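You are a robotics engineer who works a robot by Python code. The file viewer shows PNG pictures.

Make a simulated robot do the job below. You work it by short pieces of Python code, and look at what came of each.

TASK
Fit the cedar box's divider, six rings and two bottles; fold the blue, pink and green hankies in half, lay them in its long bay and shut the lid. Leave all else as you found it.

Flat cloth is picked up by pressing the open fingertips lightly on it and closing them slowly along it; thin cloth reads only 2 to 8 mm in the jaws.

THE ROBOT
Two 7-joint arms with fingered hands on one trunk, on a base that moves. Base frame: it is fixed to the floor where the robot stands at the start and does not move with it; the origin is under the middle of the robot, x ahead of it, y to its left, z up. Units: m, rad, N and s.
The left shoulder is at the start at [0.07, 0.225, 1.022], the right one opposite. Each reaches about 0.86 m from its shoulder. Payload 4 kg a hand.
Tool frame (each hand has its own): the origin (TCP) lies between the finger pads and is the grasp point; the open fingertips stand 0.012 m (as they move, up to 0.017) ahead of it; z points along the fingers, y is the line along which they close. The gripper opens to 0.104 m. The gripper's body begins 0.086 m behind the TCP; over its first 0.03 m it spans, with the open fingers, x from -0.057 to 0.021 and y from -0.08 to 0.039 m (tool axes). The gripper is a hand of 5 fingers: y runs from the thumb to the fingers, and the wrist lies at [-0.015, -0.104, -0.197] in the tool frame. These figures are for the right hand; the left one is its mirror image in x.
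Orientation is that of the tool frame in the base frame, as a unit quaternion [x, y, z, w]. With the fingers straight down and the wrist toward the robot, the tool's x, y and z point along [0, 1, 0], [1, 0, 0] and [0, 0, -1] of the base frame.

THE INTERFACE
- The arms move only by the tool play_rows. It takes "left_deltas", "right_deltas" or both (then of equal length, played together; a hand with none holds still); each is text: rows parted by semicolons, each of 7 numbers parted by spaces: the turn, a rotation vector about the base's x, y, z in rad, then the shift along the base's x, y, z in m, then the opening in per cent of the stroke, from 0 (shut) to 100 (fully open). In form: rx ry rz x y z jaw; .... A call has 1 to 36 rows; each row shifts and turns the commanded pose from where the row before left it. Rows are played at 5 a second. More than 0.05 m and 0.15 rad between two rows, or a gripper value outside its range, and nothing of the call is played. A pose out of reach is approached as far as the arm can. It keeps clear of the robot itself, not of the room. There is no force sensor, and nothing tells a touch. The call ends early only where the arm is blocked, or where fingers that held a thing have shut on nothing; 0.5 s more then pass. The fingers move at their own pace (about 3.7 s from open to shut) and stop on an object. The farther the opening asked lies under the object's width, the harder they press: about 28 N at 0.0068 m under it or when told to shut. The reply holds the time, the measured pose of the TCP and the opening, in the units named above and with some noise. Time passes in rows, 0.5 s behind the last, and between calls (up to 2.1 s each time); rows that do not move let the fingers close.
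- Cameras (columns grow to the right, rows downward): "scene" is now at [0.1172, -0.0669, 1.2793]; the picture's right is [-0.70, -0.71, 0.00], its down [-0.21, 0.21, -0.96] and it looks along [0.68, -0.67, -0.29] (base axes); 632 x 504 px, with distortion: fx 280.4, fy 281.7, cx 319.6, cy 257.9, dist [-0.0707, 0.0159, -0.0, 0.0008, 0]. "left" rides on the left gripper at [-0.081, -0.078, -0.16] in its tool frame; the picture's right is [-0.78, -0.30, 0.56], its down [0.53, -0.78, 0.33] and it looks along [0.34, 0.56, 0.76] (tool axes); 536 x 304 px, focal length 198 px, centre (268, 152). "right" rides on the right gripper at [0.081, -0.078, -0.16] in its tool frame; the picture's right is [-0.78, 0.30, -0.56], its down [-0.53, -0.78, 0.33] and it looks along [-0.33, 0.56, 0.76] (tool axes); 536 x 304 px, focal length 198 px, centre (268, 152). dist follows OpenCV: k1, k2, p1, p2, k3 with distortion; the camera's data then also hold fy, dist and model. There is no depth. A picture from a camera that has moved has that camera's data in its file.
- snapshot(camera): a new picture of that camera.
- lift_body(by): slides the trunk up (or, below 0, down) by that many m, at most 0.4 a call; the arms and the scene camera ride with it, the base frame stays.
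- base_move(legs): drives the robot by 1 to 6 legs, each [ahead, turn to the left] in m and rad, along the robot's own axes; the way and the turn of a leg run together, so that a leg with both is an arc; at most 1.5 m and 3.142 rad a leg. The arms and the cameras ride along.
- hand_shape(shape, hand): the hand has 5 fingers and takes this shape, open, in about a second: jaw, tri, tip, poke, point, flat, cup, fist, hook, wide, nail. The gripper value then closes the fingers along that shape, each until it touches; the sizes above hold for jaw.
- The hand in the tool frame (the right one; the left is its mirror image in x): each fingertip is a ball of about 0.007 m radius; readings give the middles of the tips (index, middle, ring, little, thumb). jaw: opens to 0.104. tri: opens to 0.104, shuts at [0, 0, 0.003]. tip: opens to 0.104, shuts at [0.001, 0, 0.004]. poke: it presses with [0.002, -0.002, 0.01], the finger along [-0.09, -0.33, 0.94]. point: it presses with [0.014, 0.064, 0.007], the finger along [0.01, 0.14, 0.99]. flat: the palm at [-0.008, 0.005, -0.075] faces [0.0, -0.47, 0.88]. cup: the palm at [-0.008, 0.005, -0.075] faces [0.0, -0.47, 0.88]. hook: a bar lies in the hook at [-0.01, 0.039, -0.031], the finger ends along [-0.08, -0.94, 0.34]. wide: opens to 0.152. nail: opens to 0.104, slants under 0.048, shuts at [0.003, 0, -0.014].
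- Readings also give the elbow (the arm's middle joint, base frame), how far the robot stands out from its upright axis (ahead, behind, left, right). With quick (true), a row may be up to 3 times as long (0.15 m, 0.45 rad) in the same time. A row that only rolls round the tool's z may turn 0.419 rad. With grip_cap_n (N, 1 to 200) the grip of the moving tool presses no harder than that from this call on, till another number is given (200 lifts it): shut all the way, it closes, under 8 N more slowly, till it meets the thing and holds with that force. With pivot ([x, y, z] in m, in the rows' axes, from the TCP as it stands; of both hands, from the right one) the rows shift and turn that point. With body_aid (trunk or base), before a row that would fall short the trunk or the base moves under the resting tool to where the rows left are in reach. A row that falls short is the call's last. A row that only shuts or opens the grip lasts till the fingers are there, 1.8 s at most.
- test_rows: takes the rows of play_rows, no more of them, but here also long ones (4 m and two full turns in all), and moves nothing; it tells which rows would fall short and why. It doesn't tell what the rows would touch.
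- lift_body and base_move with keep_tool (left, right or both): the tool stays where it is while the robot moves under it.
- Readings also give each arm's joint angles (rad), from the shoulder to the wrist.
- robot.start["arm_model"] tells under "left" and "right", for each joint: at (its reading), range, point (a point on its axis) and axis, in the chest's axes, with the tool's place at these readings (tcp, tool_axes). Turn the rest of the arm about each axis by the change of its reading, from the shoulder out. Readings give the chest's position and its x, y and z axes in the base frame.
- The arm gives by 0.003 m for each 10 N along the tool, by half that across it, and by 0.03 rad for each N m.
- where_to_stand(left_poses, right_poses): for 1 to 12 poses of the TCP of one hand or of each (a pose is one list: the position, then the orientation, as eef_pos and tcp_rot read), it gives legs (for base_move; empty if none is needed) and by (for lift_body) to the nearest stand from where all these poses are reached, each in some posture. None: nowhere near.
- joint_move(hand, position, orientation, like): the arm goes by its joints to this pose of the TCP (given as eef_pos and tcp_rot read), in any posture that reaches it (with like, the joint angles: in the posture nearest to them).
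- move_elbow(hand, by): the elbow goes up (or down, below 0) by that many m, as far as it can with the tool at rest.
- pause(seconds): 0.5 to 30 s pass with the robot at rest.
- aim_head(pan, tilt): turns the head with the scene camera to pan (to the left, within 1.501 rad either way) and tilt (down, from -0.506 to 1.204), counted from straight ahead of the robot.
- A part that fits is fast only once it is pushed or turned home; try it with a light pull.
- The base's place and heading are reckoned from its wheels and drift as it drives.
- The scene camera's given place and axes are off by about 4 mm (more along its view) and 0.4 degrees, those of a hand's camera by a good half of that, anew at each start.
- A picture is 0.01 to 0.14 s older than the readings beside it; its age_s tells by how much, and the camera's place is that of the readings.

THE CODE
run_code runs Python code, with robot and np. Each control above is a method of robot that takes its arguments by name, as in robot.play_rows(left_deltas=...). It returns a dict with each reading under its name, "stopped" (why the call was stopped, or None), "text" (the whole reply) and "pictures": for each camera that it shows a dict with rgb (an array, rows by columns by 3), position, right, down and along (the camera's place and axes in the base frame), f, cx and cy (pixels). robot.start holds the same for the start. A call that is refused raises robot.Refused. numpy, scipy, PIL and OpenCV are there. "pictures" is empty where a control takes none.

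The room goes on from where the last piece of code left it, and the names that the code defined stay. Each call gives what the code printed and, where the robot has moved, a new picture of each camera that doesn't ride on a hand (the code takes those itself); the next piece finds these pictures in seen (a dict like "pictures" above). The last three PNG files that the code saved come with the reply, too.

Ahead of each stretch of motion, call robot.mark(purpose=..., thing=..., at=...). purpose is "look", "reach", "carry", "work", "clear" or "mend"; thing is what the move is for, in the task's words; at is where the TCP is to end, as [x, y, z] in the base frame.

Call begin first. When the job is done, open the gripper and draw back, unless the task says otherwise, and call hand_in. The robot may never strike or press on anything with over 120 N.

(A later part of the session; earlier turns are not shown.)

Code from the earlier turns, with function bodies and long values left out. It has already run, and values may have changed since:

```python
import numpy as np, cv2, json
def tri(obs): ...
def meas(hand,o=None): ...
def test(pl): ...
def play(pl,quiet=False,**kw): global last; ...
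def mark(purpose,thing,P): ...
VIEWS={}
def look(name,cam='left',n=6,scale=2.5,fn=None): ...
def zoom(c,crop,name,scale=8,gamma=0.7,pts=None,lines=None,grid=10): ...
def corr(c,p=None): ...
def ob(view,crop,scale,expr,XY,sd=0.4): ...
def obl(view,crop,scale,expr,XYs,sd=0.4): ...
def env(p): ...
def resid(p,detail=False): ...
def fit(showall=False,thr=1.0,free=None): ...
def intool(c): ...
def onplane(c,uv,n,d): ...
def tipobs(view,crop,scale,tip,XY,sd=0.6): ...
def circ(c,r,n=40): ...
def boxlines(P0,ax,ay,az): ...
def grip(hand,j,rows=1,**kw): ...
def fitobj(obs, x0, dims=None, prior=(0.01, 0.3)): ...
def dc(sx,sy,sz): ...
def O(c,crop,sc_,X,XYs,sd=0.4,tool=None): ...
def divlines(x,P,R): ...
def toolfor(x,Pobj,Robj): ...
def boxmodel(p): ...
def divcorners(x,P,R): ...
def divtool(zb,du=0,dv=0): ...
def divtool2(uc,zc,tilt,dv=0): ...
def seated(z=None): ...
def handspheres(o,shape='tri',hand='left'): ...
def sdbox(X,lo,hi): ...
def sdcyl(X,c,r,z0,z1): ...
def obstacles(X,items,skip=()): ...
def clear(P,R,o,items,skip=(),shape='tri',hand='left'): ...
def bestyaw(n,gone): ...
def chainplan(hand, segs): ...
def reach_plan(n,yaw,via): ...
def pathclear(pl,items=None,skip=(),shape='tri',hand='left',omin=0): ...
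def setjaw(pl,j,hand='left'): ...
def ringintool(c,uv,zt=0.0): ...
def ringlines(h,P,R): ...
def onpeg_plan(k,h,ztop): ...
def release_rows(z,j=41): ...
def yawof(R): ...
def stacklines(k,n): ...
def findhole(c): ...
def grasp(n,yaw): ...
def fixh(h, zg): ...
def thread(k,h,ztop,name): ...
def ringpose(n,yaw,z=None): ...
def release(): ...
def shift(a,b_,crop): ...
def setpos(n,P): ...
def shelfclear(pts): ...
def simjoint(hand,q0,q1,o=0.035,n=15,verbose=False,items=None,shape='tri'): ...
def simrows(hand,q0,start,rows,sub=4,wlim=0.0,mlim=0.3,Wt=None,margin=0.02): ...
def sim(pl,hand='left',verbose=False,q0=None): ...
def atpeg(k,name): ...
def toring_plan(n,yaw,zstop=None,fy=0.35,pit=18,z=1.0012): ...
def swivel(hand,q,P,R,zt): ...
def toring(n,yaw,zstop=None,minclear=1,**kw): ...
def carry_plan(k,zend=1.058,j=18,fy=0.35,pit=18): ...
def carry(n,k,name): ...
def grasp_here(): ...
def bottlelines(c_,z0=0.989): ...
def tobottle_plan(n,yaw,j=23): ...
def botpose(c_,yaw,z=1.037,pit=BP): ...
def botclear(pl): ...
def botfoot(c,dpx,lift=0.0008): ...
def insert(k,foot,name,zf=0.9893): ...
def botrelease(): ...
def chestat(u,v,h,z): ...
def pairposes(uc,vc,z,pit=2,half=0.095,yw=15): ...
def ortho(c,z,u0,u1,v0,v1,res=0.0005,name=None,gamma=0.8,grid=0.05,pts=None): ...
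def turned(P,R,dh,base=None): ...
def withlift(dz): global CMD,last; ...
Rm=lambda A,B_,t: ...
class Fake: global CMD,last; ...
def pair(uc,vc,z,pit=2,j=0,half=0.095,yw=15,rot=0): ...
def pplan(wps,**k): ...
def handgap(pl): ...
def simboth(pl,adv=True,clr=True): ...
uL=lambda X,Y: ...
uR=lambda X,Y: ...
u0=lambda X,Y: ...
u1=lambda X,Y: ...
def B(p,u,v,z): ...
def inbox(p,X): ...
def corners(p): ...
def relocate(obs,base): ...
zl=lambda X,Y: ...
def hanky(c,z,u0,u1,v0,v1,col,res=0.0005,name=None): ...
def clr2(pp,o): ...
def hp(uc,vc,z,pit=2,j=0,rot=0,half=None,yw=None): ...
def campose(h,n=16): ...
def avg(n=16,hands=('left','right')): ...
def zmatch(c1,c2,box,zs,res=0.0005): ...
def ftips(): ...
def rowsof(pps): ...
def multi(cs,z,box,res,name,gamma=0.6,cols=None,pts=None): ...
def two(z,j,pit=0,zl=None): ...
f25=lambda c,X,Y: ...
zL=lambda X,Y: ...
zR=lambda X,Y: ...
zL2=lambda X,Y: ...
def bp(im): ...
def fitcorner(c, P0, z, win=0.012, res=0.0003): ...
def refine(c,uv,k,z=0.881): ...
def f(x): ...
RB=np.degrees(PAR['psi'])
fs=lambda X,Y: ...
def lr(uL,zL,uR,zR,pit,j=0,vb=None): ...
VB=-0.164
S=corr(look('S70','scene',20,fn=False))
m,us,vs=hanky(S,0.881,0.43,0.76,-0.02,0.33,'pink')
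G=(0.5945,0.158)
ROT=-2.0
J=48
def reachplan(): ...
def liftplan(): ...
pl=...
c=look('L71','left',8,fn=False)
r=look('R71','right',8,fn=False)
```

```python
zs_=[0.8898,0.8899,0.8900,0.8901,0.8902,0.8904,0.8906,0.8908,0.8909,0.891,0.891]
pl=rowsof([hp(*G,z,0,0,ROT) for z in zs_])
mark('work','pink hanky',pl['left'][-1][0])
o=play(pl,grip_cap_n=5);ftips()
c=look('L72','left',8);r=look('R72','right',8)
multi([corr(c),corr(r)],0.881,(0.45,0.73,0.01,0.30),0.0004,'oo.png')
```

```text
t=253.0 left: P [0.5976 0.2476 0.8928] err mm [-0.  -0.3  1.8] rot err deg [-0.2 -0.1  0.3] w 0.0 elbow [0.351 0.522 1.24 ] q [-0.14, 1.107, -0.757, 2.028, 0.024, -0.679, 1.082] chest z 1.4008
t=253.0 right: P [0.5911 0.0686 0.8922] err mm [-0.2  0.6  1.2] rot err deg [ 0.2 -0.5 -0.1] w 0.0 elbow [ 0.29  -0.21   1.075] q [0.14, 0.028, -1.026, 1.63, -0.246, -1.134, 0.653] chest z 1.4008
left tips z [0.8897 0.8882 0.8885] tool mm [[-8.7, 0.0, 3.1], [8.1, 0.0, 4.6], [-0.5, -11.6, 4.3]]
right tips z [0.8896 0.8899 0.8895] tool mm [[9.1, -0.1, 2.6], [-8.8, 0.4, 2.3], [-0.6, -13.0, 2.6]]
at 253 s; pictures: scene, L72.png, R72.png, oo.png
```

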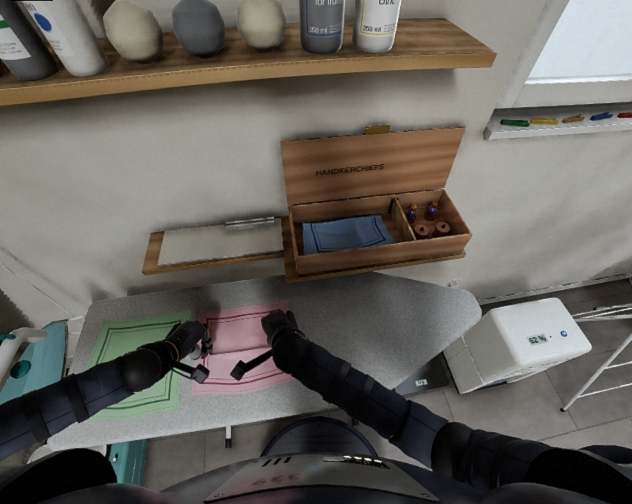

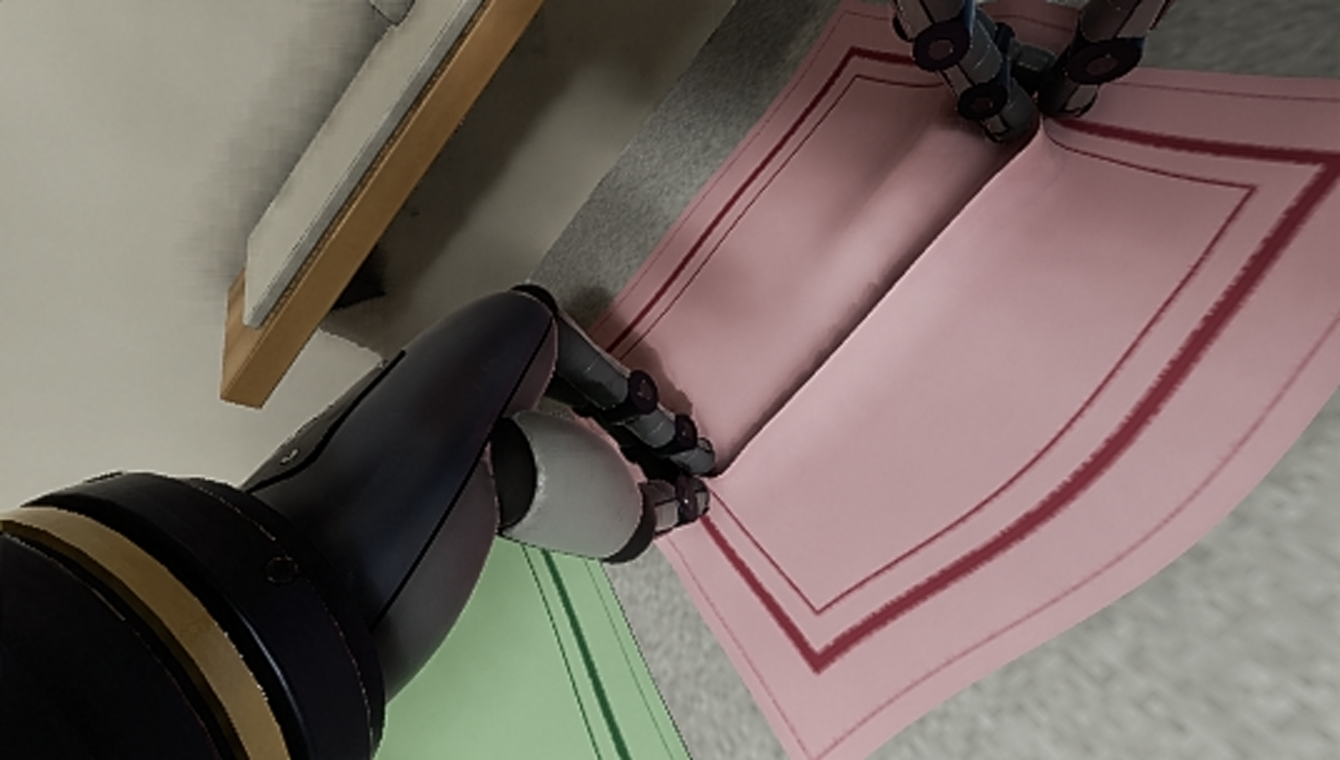

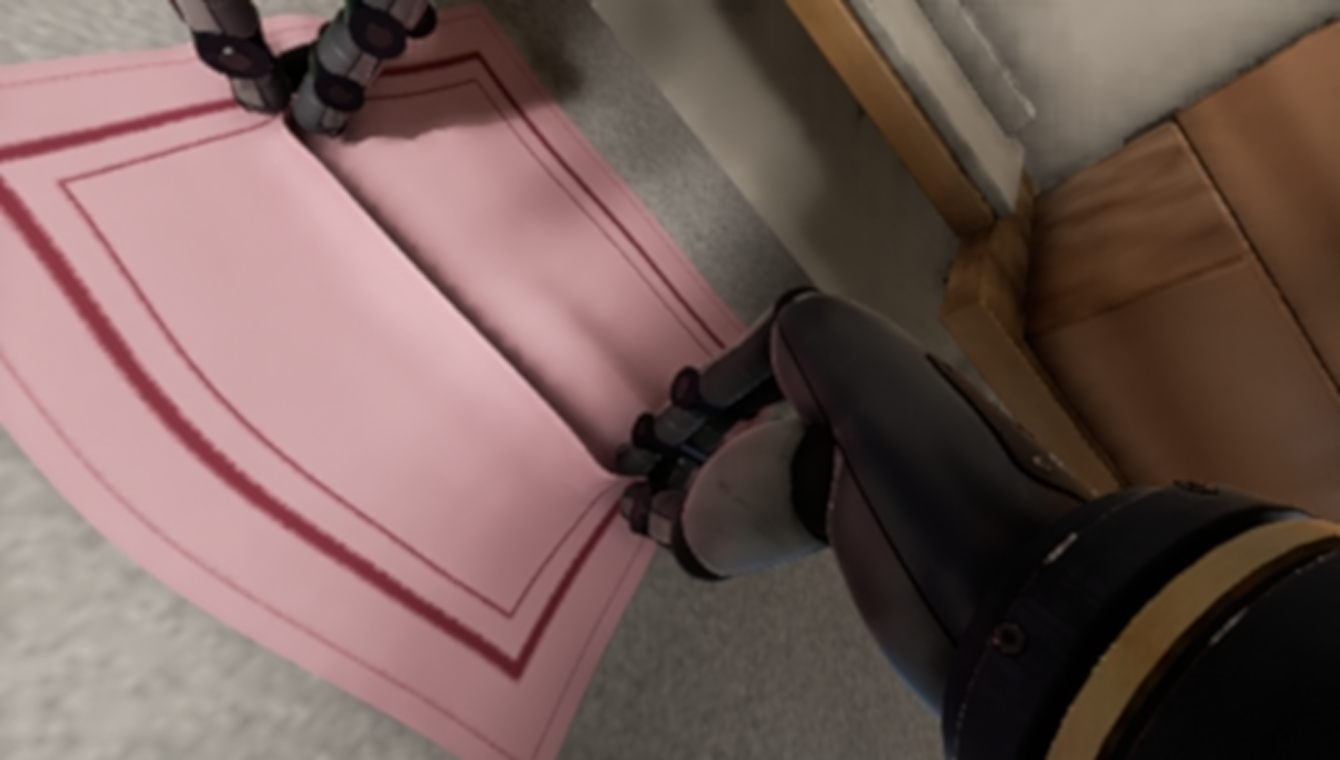

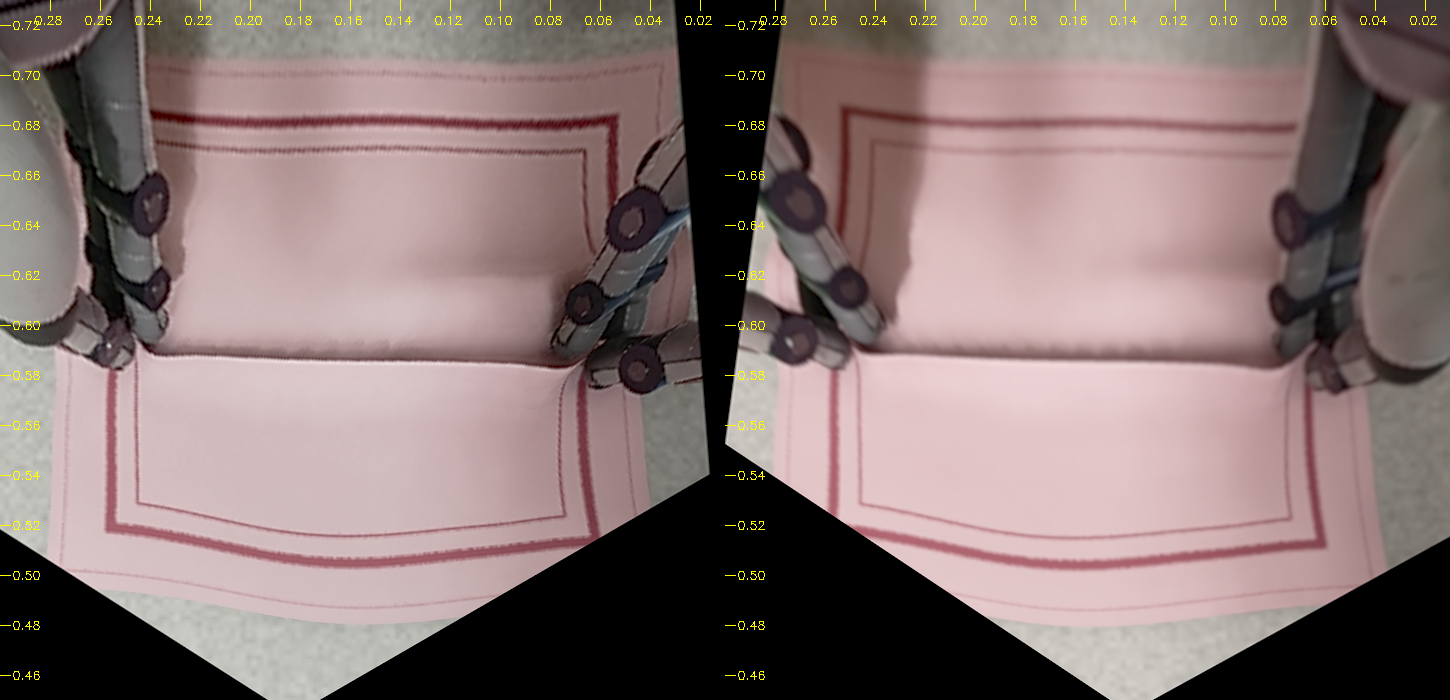

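```python
pl=pplan([hp(*G,0.925,0,0,ROT),hp(0.603,0.14,0.985,3,0,ROT),hp(0.615,0.07,1.035,7,0,-1.5)],v=0.024,acc=0.005,vend=0.008,rnd=0.025)
with Fake(): simboth(pl)
mark('work','pink hanky',pl['left'][-1][0])
o=play(pl,grip_cap_n=7);ftips()
c=look('L73','left',8);r=look('R73','right',8)
```

```text
sim left: end q [ 0.07  1.03 -0.73  2.41  0.13 -1.14  1.01] elbow [0.38 0.5  1.22] zmax 1.28 zmin 1.22 err 0.0002 margin 0.10 (j4 row 11) shelf 0.288 dq 0.07
clearance [('front', (168, 11)), ('left', (168, 11)), ('rack', (243, 8)), ('wall', (278, 11))] of 12
sim right: end q [ 0.21  0.21 -0.86  2.12 -0.04 -1.4   0.49] elbow [ 0.3  -0.28  1.09] zmax 1.09 zmin 1.08 err 0.0001 margin 0.39 (j4 row 11) shelf 0.294 dq 0.06
clearance [('front', (71, 10)), ('left', (71, 10)), ('back', (241, 10)), ('lid', (248, 10))] of 12
handgap 0.023 rows 12
t=255.9 left: P [0.618  0.1602 1.0352] err mm [0.7 0.3 0.2] rot err deg [ 0.1 -0.   0.1] w 0.0 elbow [0.384 0.503 1.223] q [0.079, 1.037, -0.738, 2.412, 0.122, -1.143, 1.019] chest z 1.4011
t=255.9 right: P [ 0.6133 -0.0189  1.0354] err mm [0.6 1.1 0.4] rot err deg [-0.   0.1 -0.2] w 0.0 elbow [ 0.306 -0.277  1.086] q [0.218, 0.216, -0.873, 2.121, -0.04, -1.405, 0.503] chest z 1.4011
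left tips z [1.0315 1.0297 1.0297] tool mm [[-7.9, -0.6, 3.6], [9.4, -0.3, 5.5], [1.0, -11.1, 4.2]]
right tips z [1.0328 1.0328 1.0311] tool mm [[9.1, 1.0, 2.7], [-9.4, -2.3, 2.3], [0.5, -10.8, 3.0]]
at 257 s; pictures: scene, L73.png, R73.png
```

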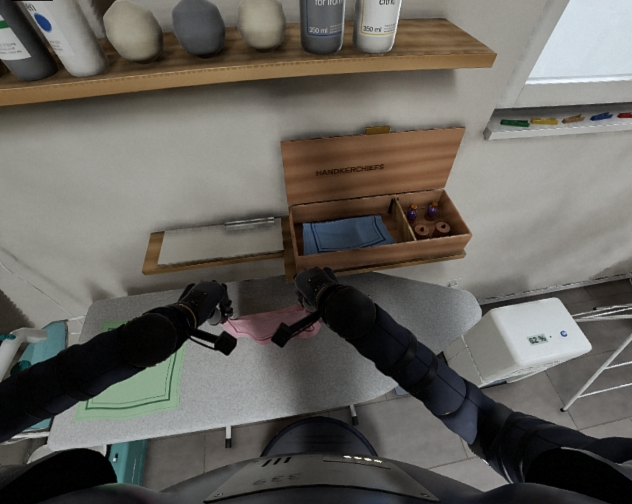

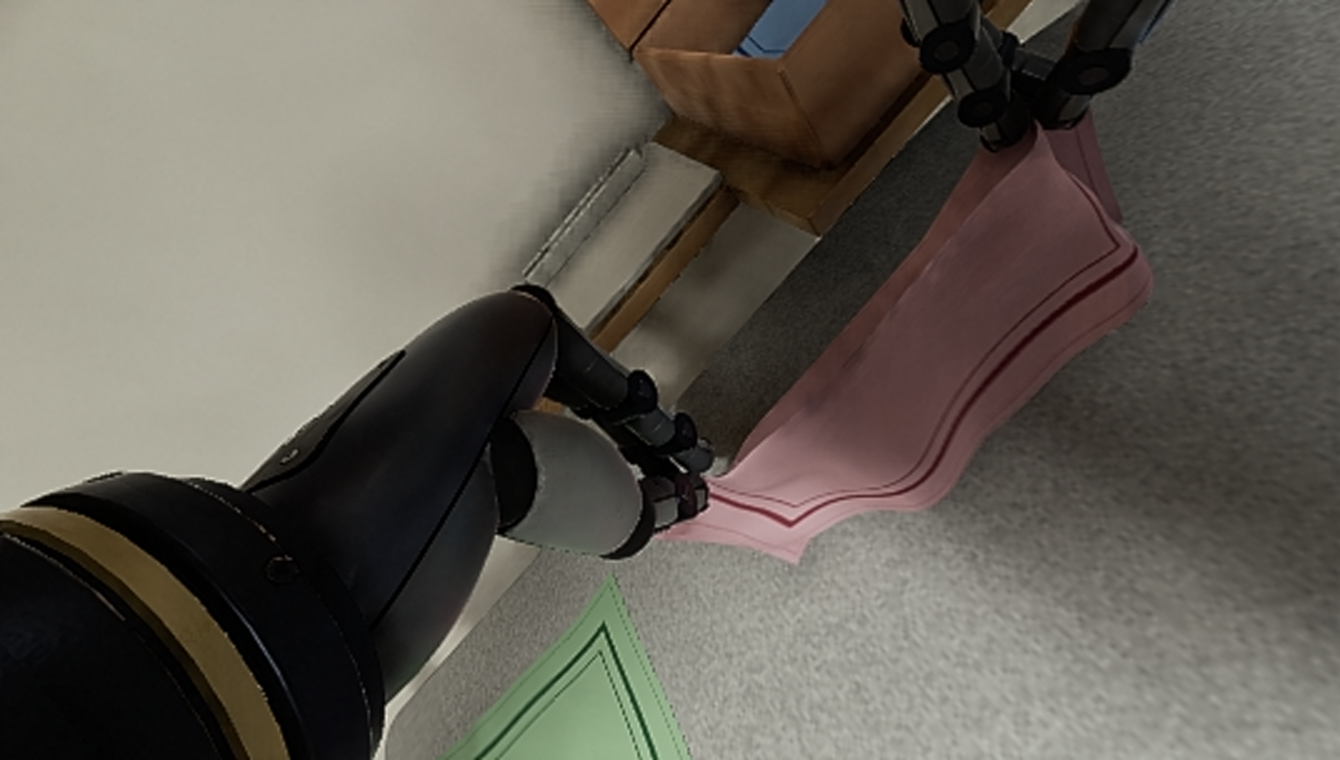

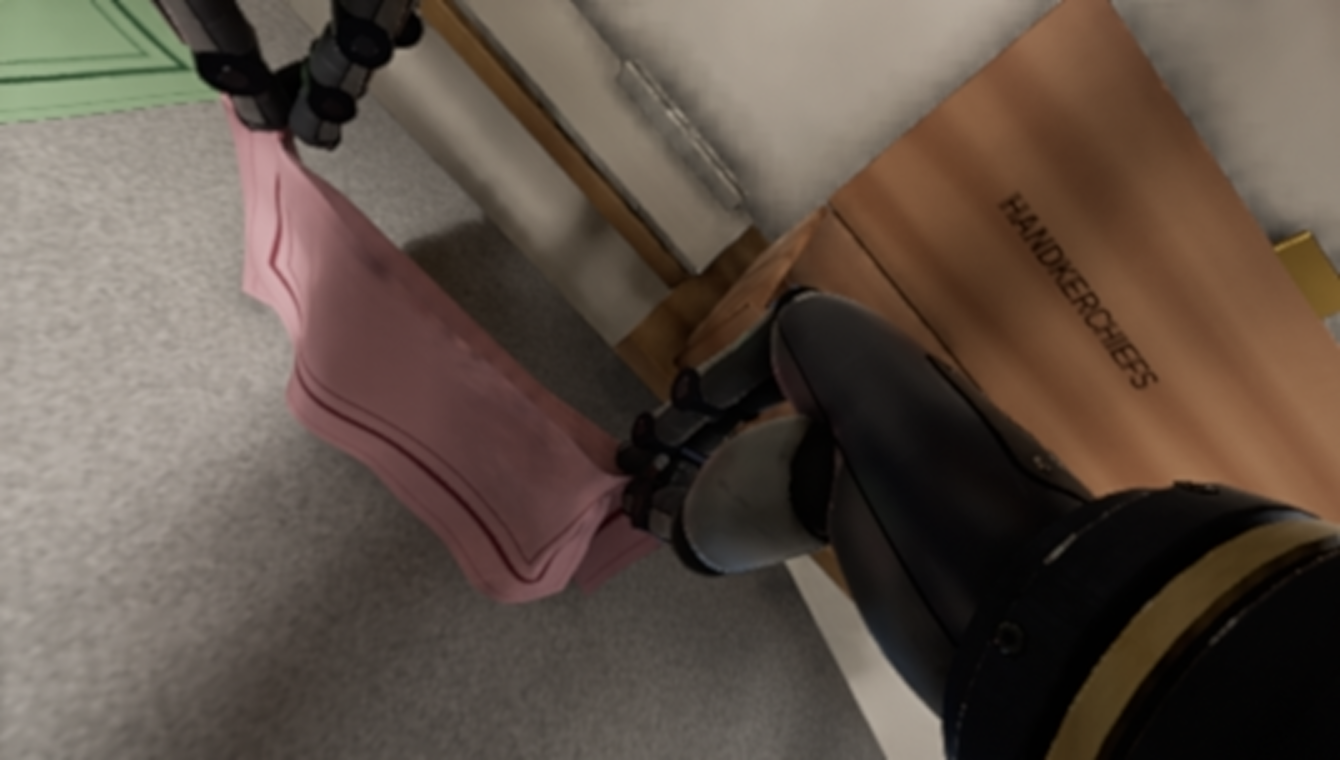

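```python
L=corr(VIEWS['L73']);Rr=corr(VIEWS['R73'])
PLf=meas('left')[0];PRt=meas('right')[0]
for n,o_,P_ in (('near L corner',[f25(L,798,563),f25(Rr,244,291)],PLf),('thick L',[f25(L,790,526),f25(Rr,272,264)],PLf),('thick R',[f25(L,1137,250),f25(Rr,537,579)],PRt),('thin R',[f25(L,1118,246),f25(Rr,531,565)],PRt),('far R corner',[f25(L,1124,225),f25(Rr,587,594)],PRt)):
    P,e=tri(o_);print(n,P,e,'rel',np.round(P-P_,4),round(np.linalg.norm(P-P_),4))
zoom(L,(370,20,480,140),'z1.png',8,0.5);zoom(Rr,(170,160,290,260),'z2.png',9,0.5);zoom(Rr,(70,20,170,130),'z3.png',8,0.5);
```

```text
near L corner [0.6114 0.1759 0.9004] [0.0015, 0.0015] rel [-0.0067  0.0157 -0.1348] 0.1359
thick L [0.6078 0.1564 0.9504] [0.0002, 0.0002] rel [-0.0102 -0.0039 -0.0848] 0.0855
thick R [ 0.5809 -0.028   0.9566] [0.0013, 0.0013] rel [-0.0323 -0.009  -0.0788] 0.0857
thin R [ 0.5807 -0.0191  0.9694] [0.0004, 0.0004] rel [-0.0326 -0.0002 -0.066 ] 0.0736
far R corner [ 0.611  -0.0687  0.9088] [0.001, 0.001] rel [-0.0023 -0.0497 -0.1266] 0.136
at 257 s; pictures: z1.png, z2.png, z3.png
```

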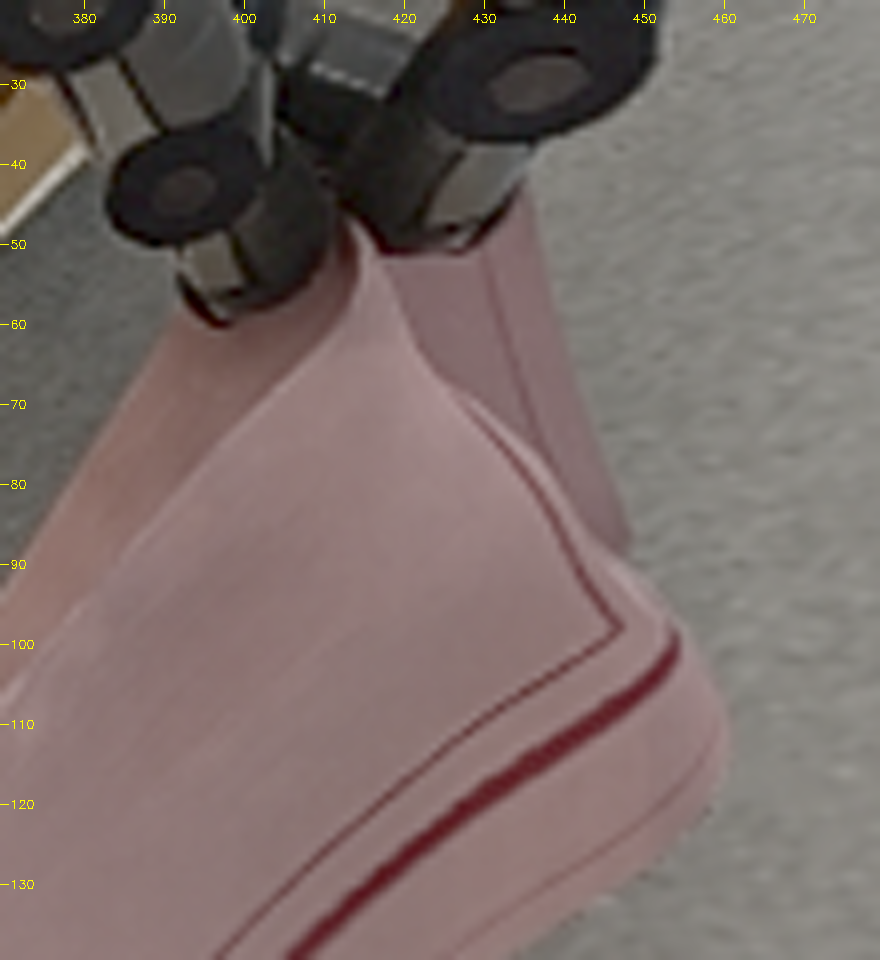

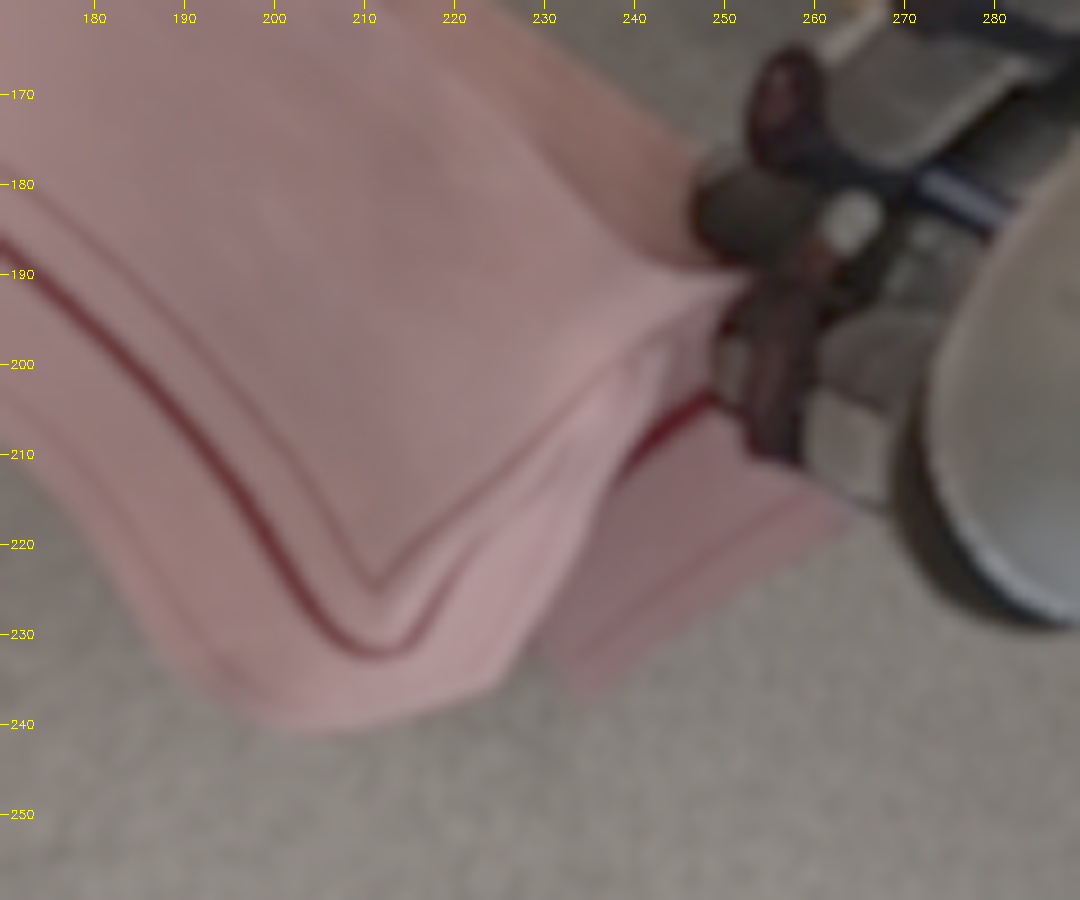

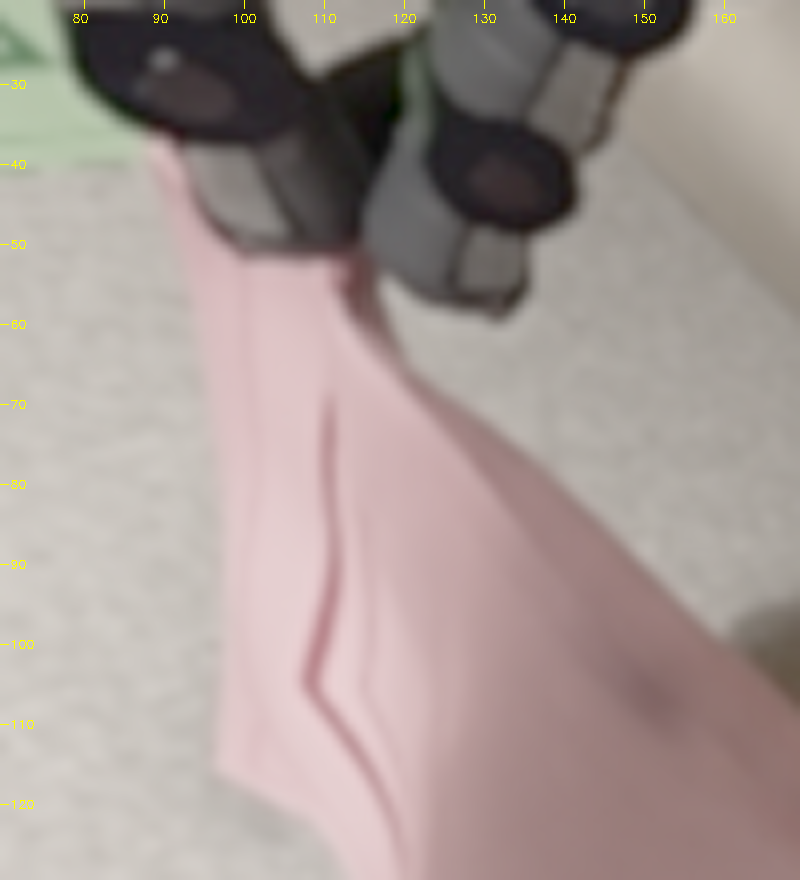

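```python
VB=-0.164
pl=pplan([hp(0.645,-0.05,1.11,16,0,-1),hp(0.70,-0.15,1.195,28,0,RB),hp(0.77,VB,1.195,30,0,RB),hp(0.77,VB,1.17,27,0,RB)],v=0.028,acc=0.006,vend=0.005,rnd=0.03)
with Fake(): simboth(pl)
mark('carry','pink hanky',hp(0.848,VB,1.028)['left'][0])
o=play(pl);ftips()
c=look('L74','left',8);r=look('R74','right',8)
```

```text
sim left: end q [ 0.67  0.24 -0.91  1.96 -0.12 -1.39  0.86] elbow [0.53 0.26 1.16] zmax 1.22 zmin 1.13 err 0.0002 margin 0.08 (j4 row 3) shelf 0.158 dq 0.09
clearance [('front', (88, 7)), ('left', (88, 7)), ('lid', (118, 17)), ('wall', (137, 16))] of 18
sim right: end q [ 0.47  0.67 -0.4   1.93  0.74 -0.91  0.13] elbow [ 0.33 -0.43  1.18] zmax 1.18 zmin 1.09 err 0.0002 margin 0.21 (j4 row 7) shelf 0.159 dq 0.08
clearance [('front', (71, 0)), ('left', (71, 0)), ('lid', (118, 17)), ('divider', (119, 17))] of 18
handgap 0.036 rows 18
t=260.8 left: P [ 0.7706 -0.074   1.1706] err mm [0.1 0.  0.6] rot err deg [-0.2  0.1  0.2] w 0.0 elbow [0.529 0.264 1.155] q [0.675, 0.244, -0.909, 1.958, -0.12, -1.395, 0.862] chest z 1.4003
t=260.8 right: P [ 0.77   -0.2531  1.1704] err mm [0.5 0.9 0.4] rot err deg [ 0.1 -0.4  0.1] w 0.0 elbow [ 0.334 -0.427  1.174] q [0.473, 0.67, -0.401, 1.929, 0.737, -0.904, 0.129] chest z 1.4003
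left tips z [1.1672 1.1668 1.1618] tool mm [[-7.9, -0.6, 3.6], [9.1, -0.2, 4.1], [1.0, -11.1, 4.2]]
right tips z [1.1685 1.1673 1.1628] tool mm [[9.1, 1.0, 2.7], [-9.4, -2.3, 2.3], [0.5, -10.8, 3.0]]
at 262 s; pictures: scene, L74.png, R74.png
```

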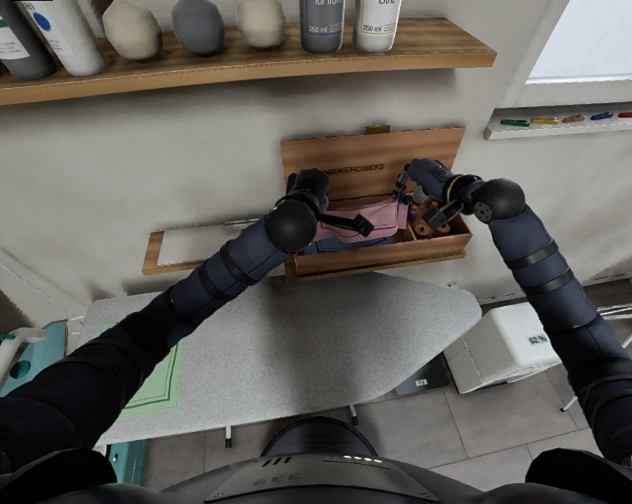

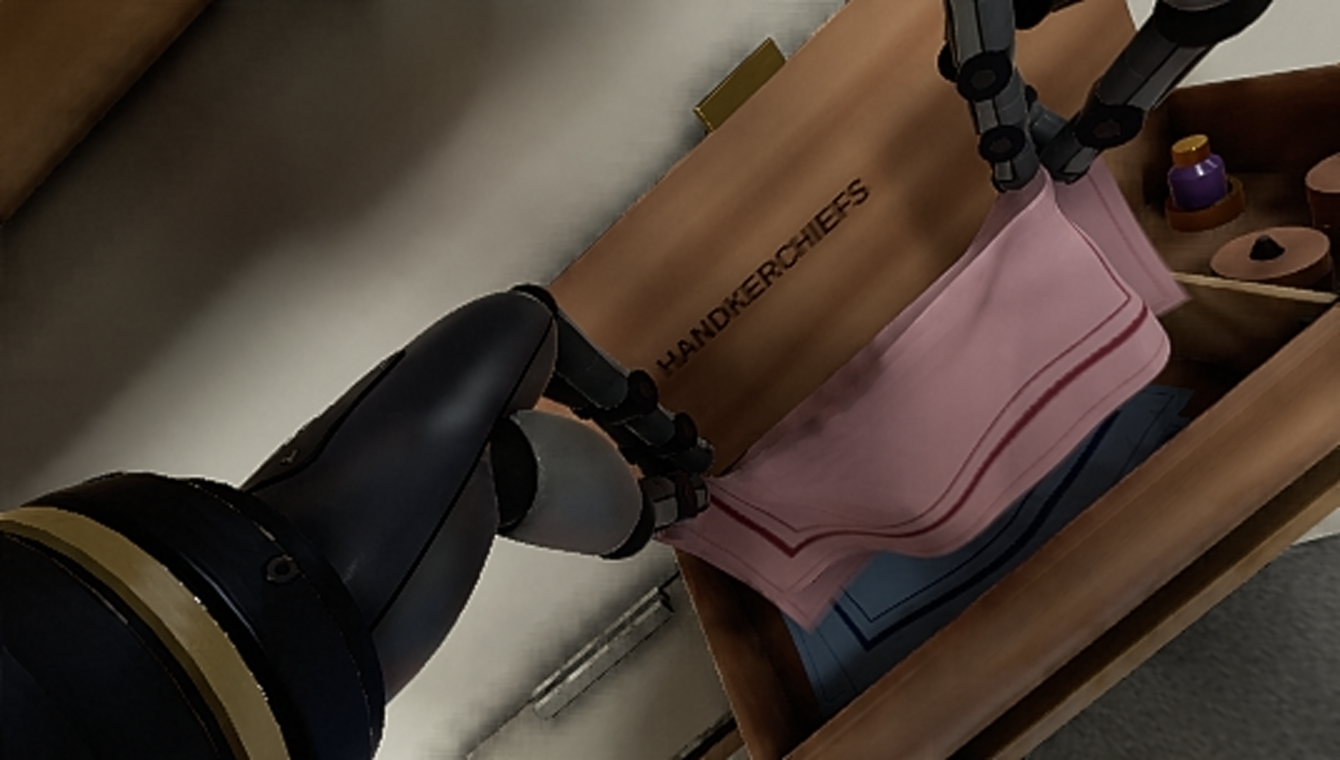

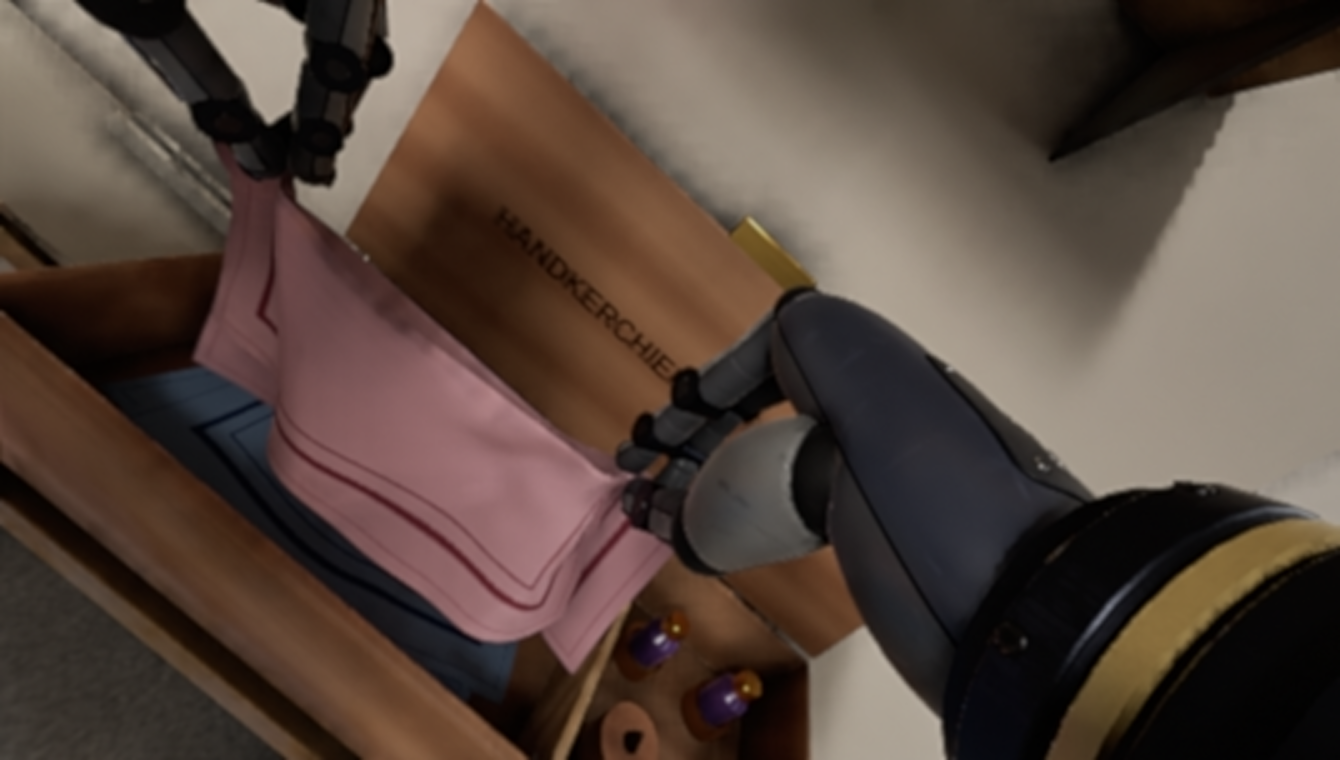

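```python
L=corr(look('L74','left',16,fn=False));Rr=corr(look('R74','right',16,fn=False));S=corr(look('S74','scene',16,fn=False))
PLf=meas('left')[0];PRt=meas('right')[0]
for n,o_,P_ in (('far L corner',[f25(L,808,630),f25(Rr,194,358)],PLf),('thick L',[f25(L,792,555),f25(Rr,260,315)],PLf),('thick R',[f25(L,1146,308),f25(Rr,535,606)],PRt),('thin R',[f25(L,1130,300),f25(Rr,532,588)],PRt),('far R corner',[f25(L,1188,298),f25(Rr,571,673)],PRt),('fold end R',[f25(L,1098,157),f25(Rr,677,548)],PRt)):
    P,e=tri(o_);print(n,P,e,'rel',np.round(P-P_,4),round(np.linalg.norm(P-P_),4))
zoom(L,(370,40,490,180),'z1.png',7,0.6);zoom(Rr,(170,170,290,280),'z2.png',9,0.6);zoom(S,(310,175,430,255),'z3.png',9,0.7);
```

```text
far L corner [ 0.7788 -0.0564  1.0324] [0.0008, 0.0008] rel [ 0.0083  0.0176 -0.1382] 0.1395
thick L [ 0.7778 -0.0798  1.0849] [0.0002, 0.0002] rel [ 0.0072 -0.0058 -0.0857] 0.0862
thick R [ 0.7531 -0.2595  1.0881] [0.001, 0.001] rel [-0.0169 -0.0063 -0.0823] 0.0843
thin R [ 0.7508 -0.2522  1.0996] [0.0002, 0.0002] rel [-0.0192  0.0009 -0.0708] 0.0734
far R corner [ 0.7707 -0.301   1.048 ] [0.001, 0.001] rel [ 0.0007 -0.0479 -0.1224] 0.1315
fold end R [ 0.7828 -0.2898  1.1384] [0.0008, 0.0008] rel [ 0.0128 -0.0367 -0.032 ] 0.0503
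at 262 s; pictures: z1.png, z2.png, z3.png
```

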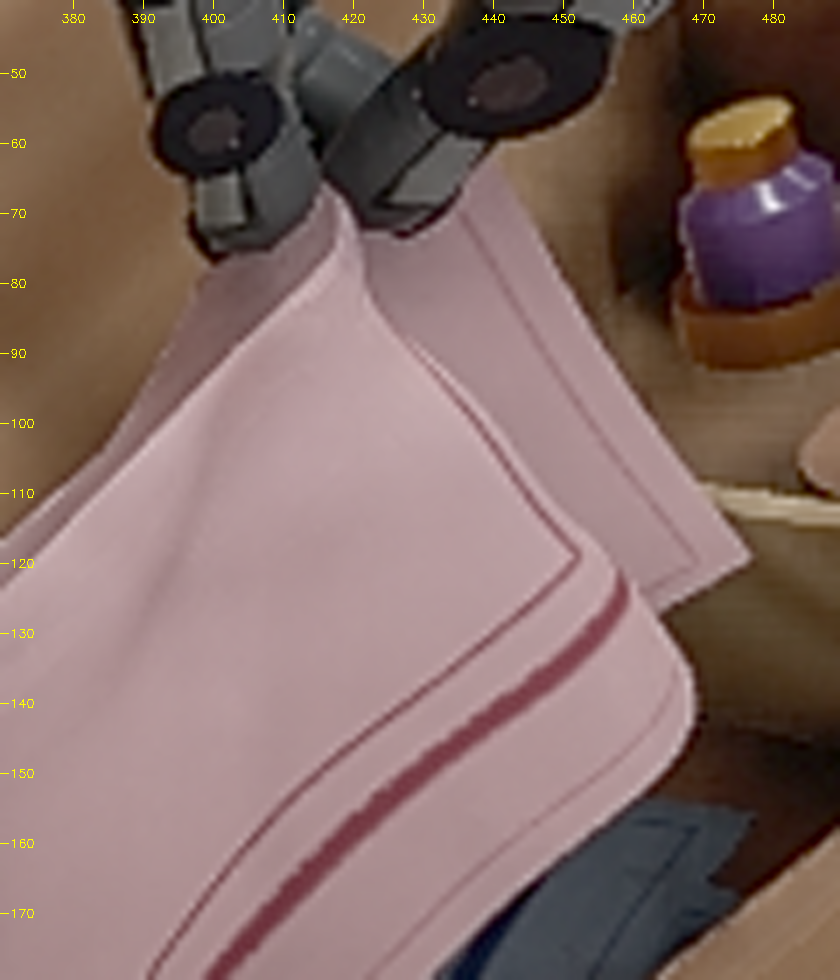

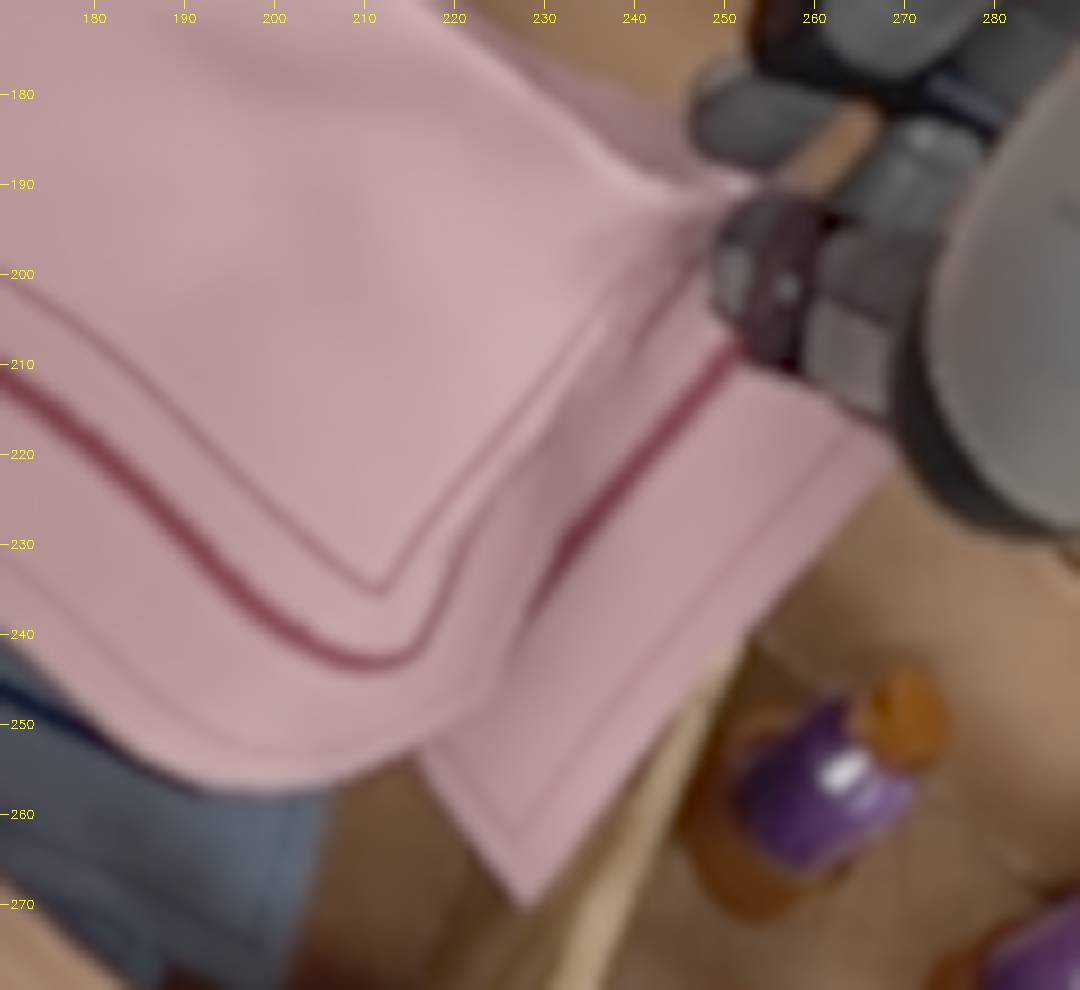

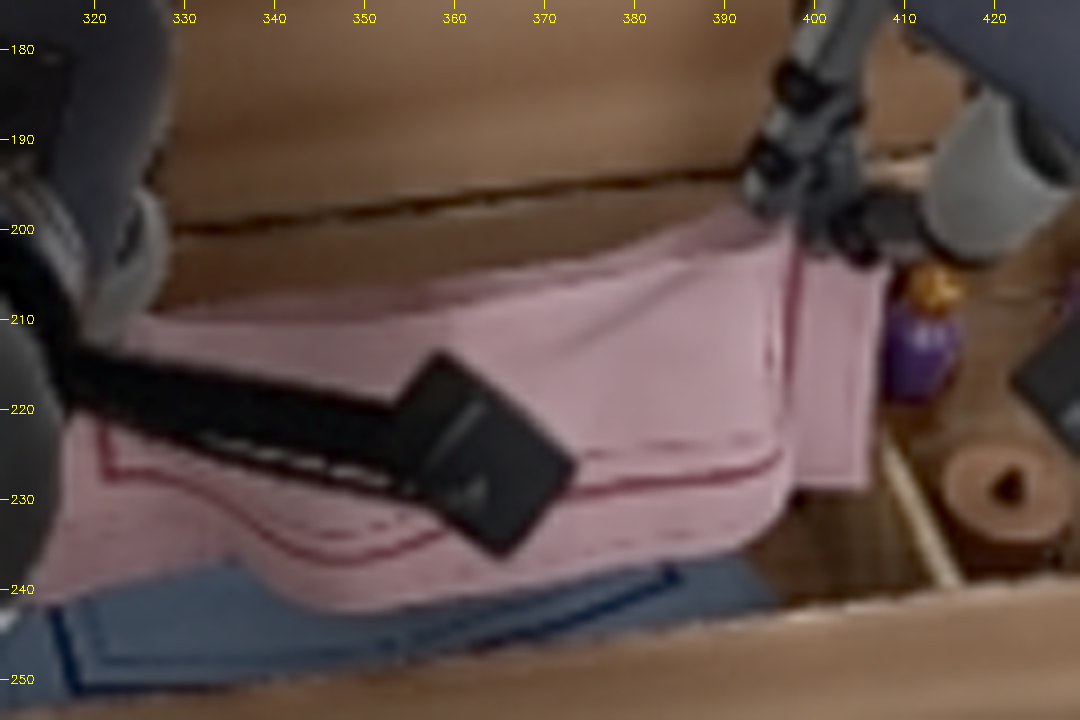

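```python
wps=[lr(0.772,1.152,0.772,1.152,24,vb=-0.163),lr(0.74,1.138,0.742,1.135,20,vb=-0.162),lr(0.752,1.113,0.756,1.111,18,vb=-0.160),lr(0.795,1.078,0.797,1.078,19,vb=-0.159),lr(0.825,1.055,0.826,1.055,22,vb=-0.159),lr(0.85,1.028,0.851,1.028,25,vb=-0.159)]
pl=pplan(wps,v=0.014,acc=0.006,vend=0.005,rnd=0.008)
with Fake(): simboth(pl)
print(clr2(wps[-1],0.025))
o=play(pl);ftips()
c=look('L75','left',12,fn=False);r=look('R75','right',12,fn=False)
L=corr(c);Rr=corr(r)
zoom(L,(200,20,536,304),'z1.png',3.6,0.5);zoom(Rr,(0,20,336,304),'z2.png',3.6,0.5);
multi([L,Rr],1.0,(0.70,0.91,-0.33,0.0),0.0005,'oo.png',0.5)
```

```text
sim left: end q [ 0.62  0.22 -0.92  1.46 -0.2  -0.92  0.96] elbow [0.51 0.26 1.14] zmax 1.15 zmin 1.14 err 0.0001 margin 0.54 (j6 row 4) shelf 0.159 dq 0.06
clearance [('left', (9, 16)), ('back', (16, 16)), ('lid', (23, 16)), ('front', (40, 9))] of 17
sim right: end q [ 0.56  0.47 -0.58  1.36  0.81 -0.57 -0.17] elbow [ 0.38 -0.37  1.16] zmax 1.17 zmin 1.16 err 0.0002 margin 0.57 (j4 row 3) shelf 0.160 dq 0.06
clearance [('back', (14, 16)), ('divider', (16, 16)), ('lid', (21, 16)), ('front', (42, 9))] of 17
handgap 0.053 rows 17
[[('back', 8), ('left', 9), ('lid', 15), ('floor', 21)], [('back', 6), ('lid', 13), ('divider', 16), ('floor', 21)]]
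t=265.9 left: P [ 0.8497 -0.0687  1.0286] err mm [-0.3  0.3  0.6] rot err deg [-0.2  0.2 -0.1] w 0.0 elbow [0.515 0.26  1.143] q [0.62, 0.227, -0.923, 1.464, -0.19, -0.913, 0.955] chest z 1.4009
t=265.9 right: P [ 0.8517 -0.2484  1.0281] err mm [0.7 0.6 0.1] rot err deg [-0.  -0.3 -0.2] w 0.0 elbow [ 0.381 -0.374  1.156] q [0.56, 0.466, -0.578, 1.356, 0.805, -0.56, -0.169] chest z 1.4009
left tips z [1.0251 1.0248 1.0201] tool mm [[-7.9, -0.6, 3.6], [9.1, -0.2, 4.1], [1.0, -11.1, 4.2]]
right tips z [1.0261 1.0253 1.0208] tool mm [[9.1, 1.0, 2.7], [-9.3, -2.8, 1.8], [0.5, -10.8, 3.0]]
at 266 s; pictures: scene, z1.png, z2.png, oo.png
```

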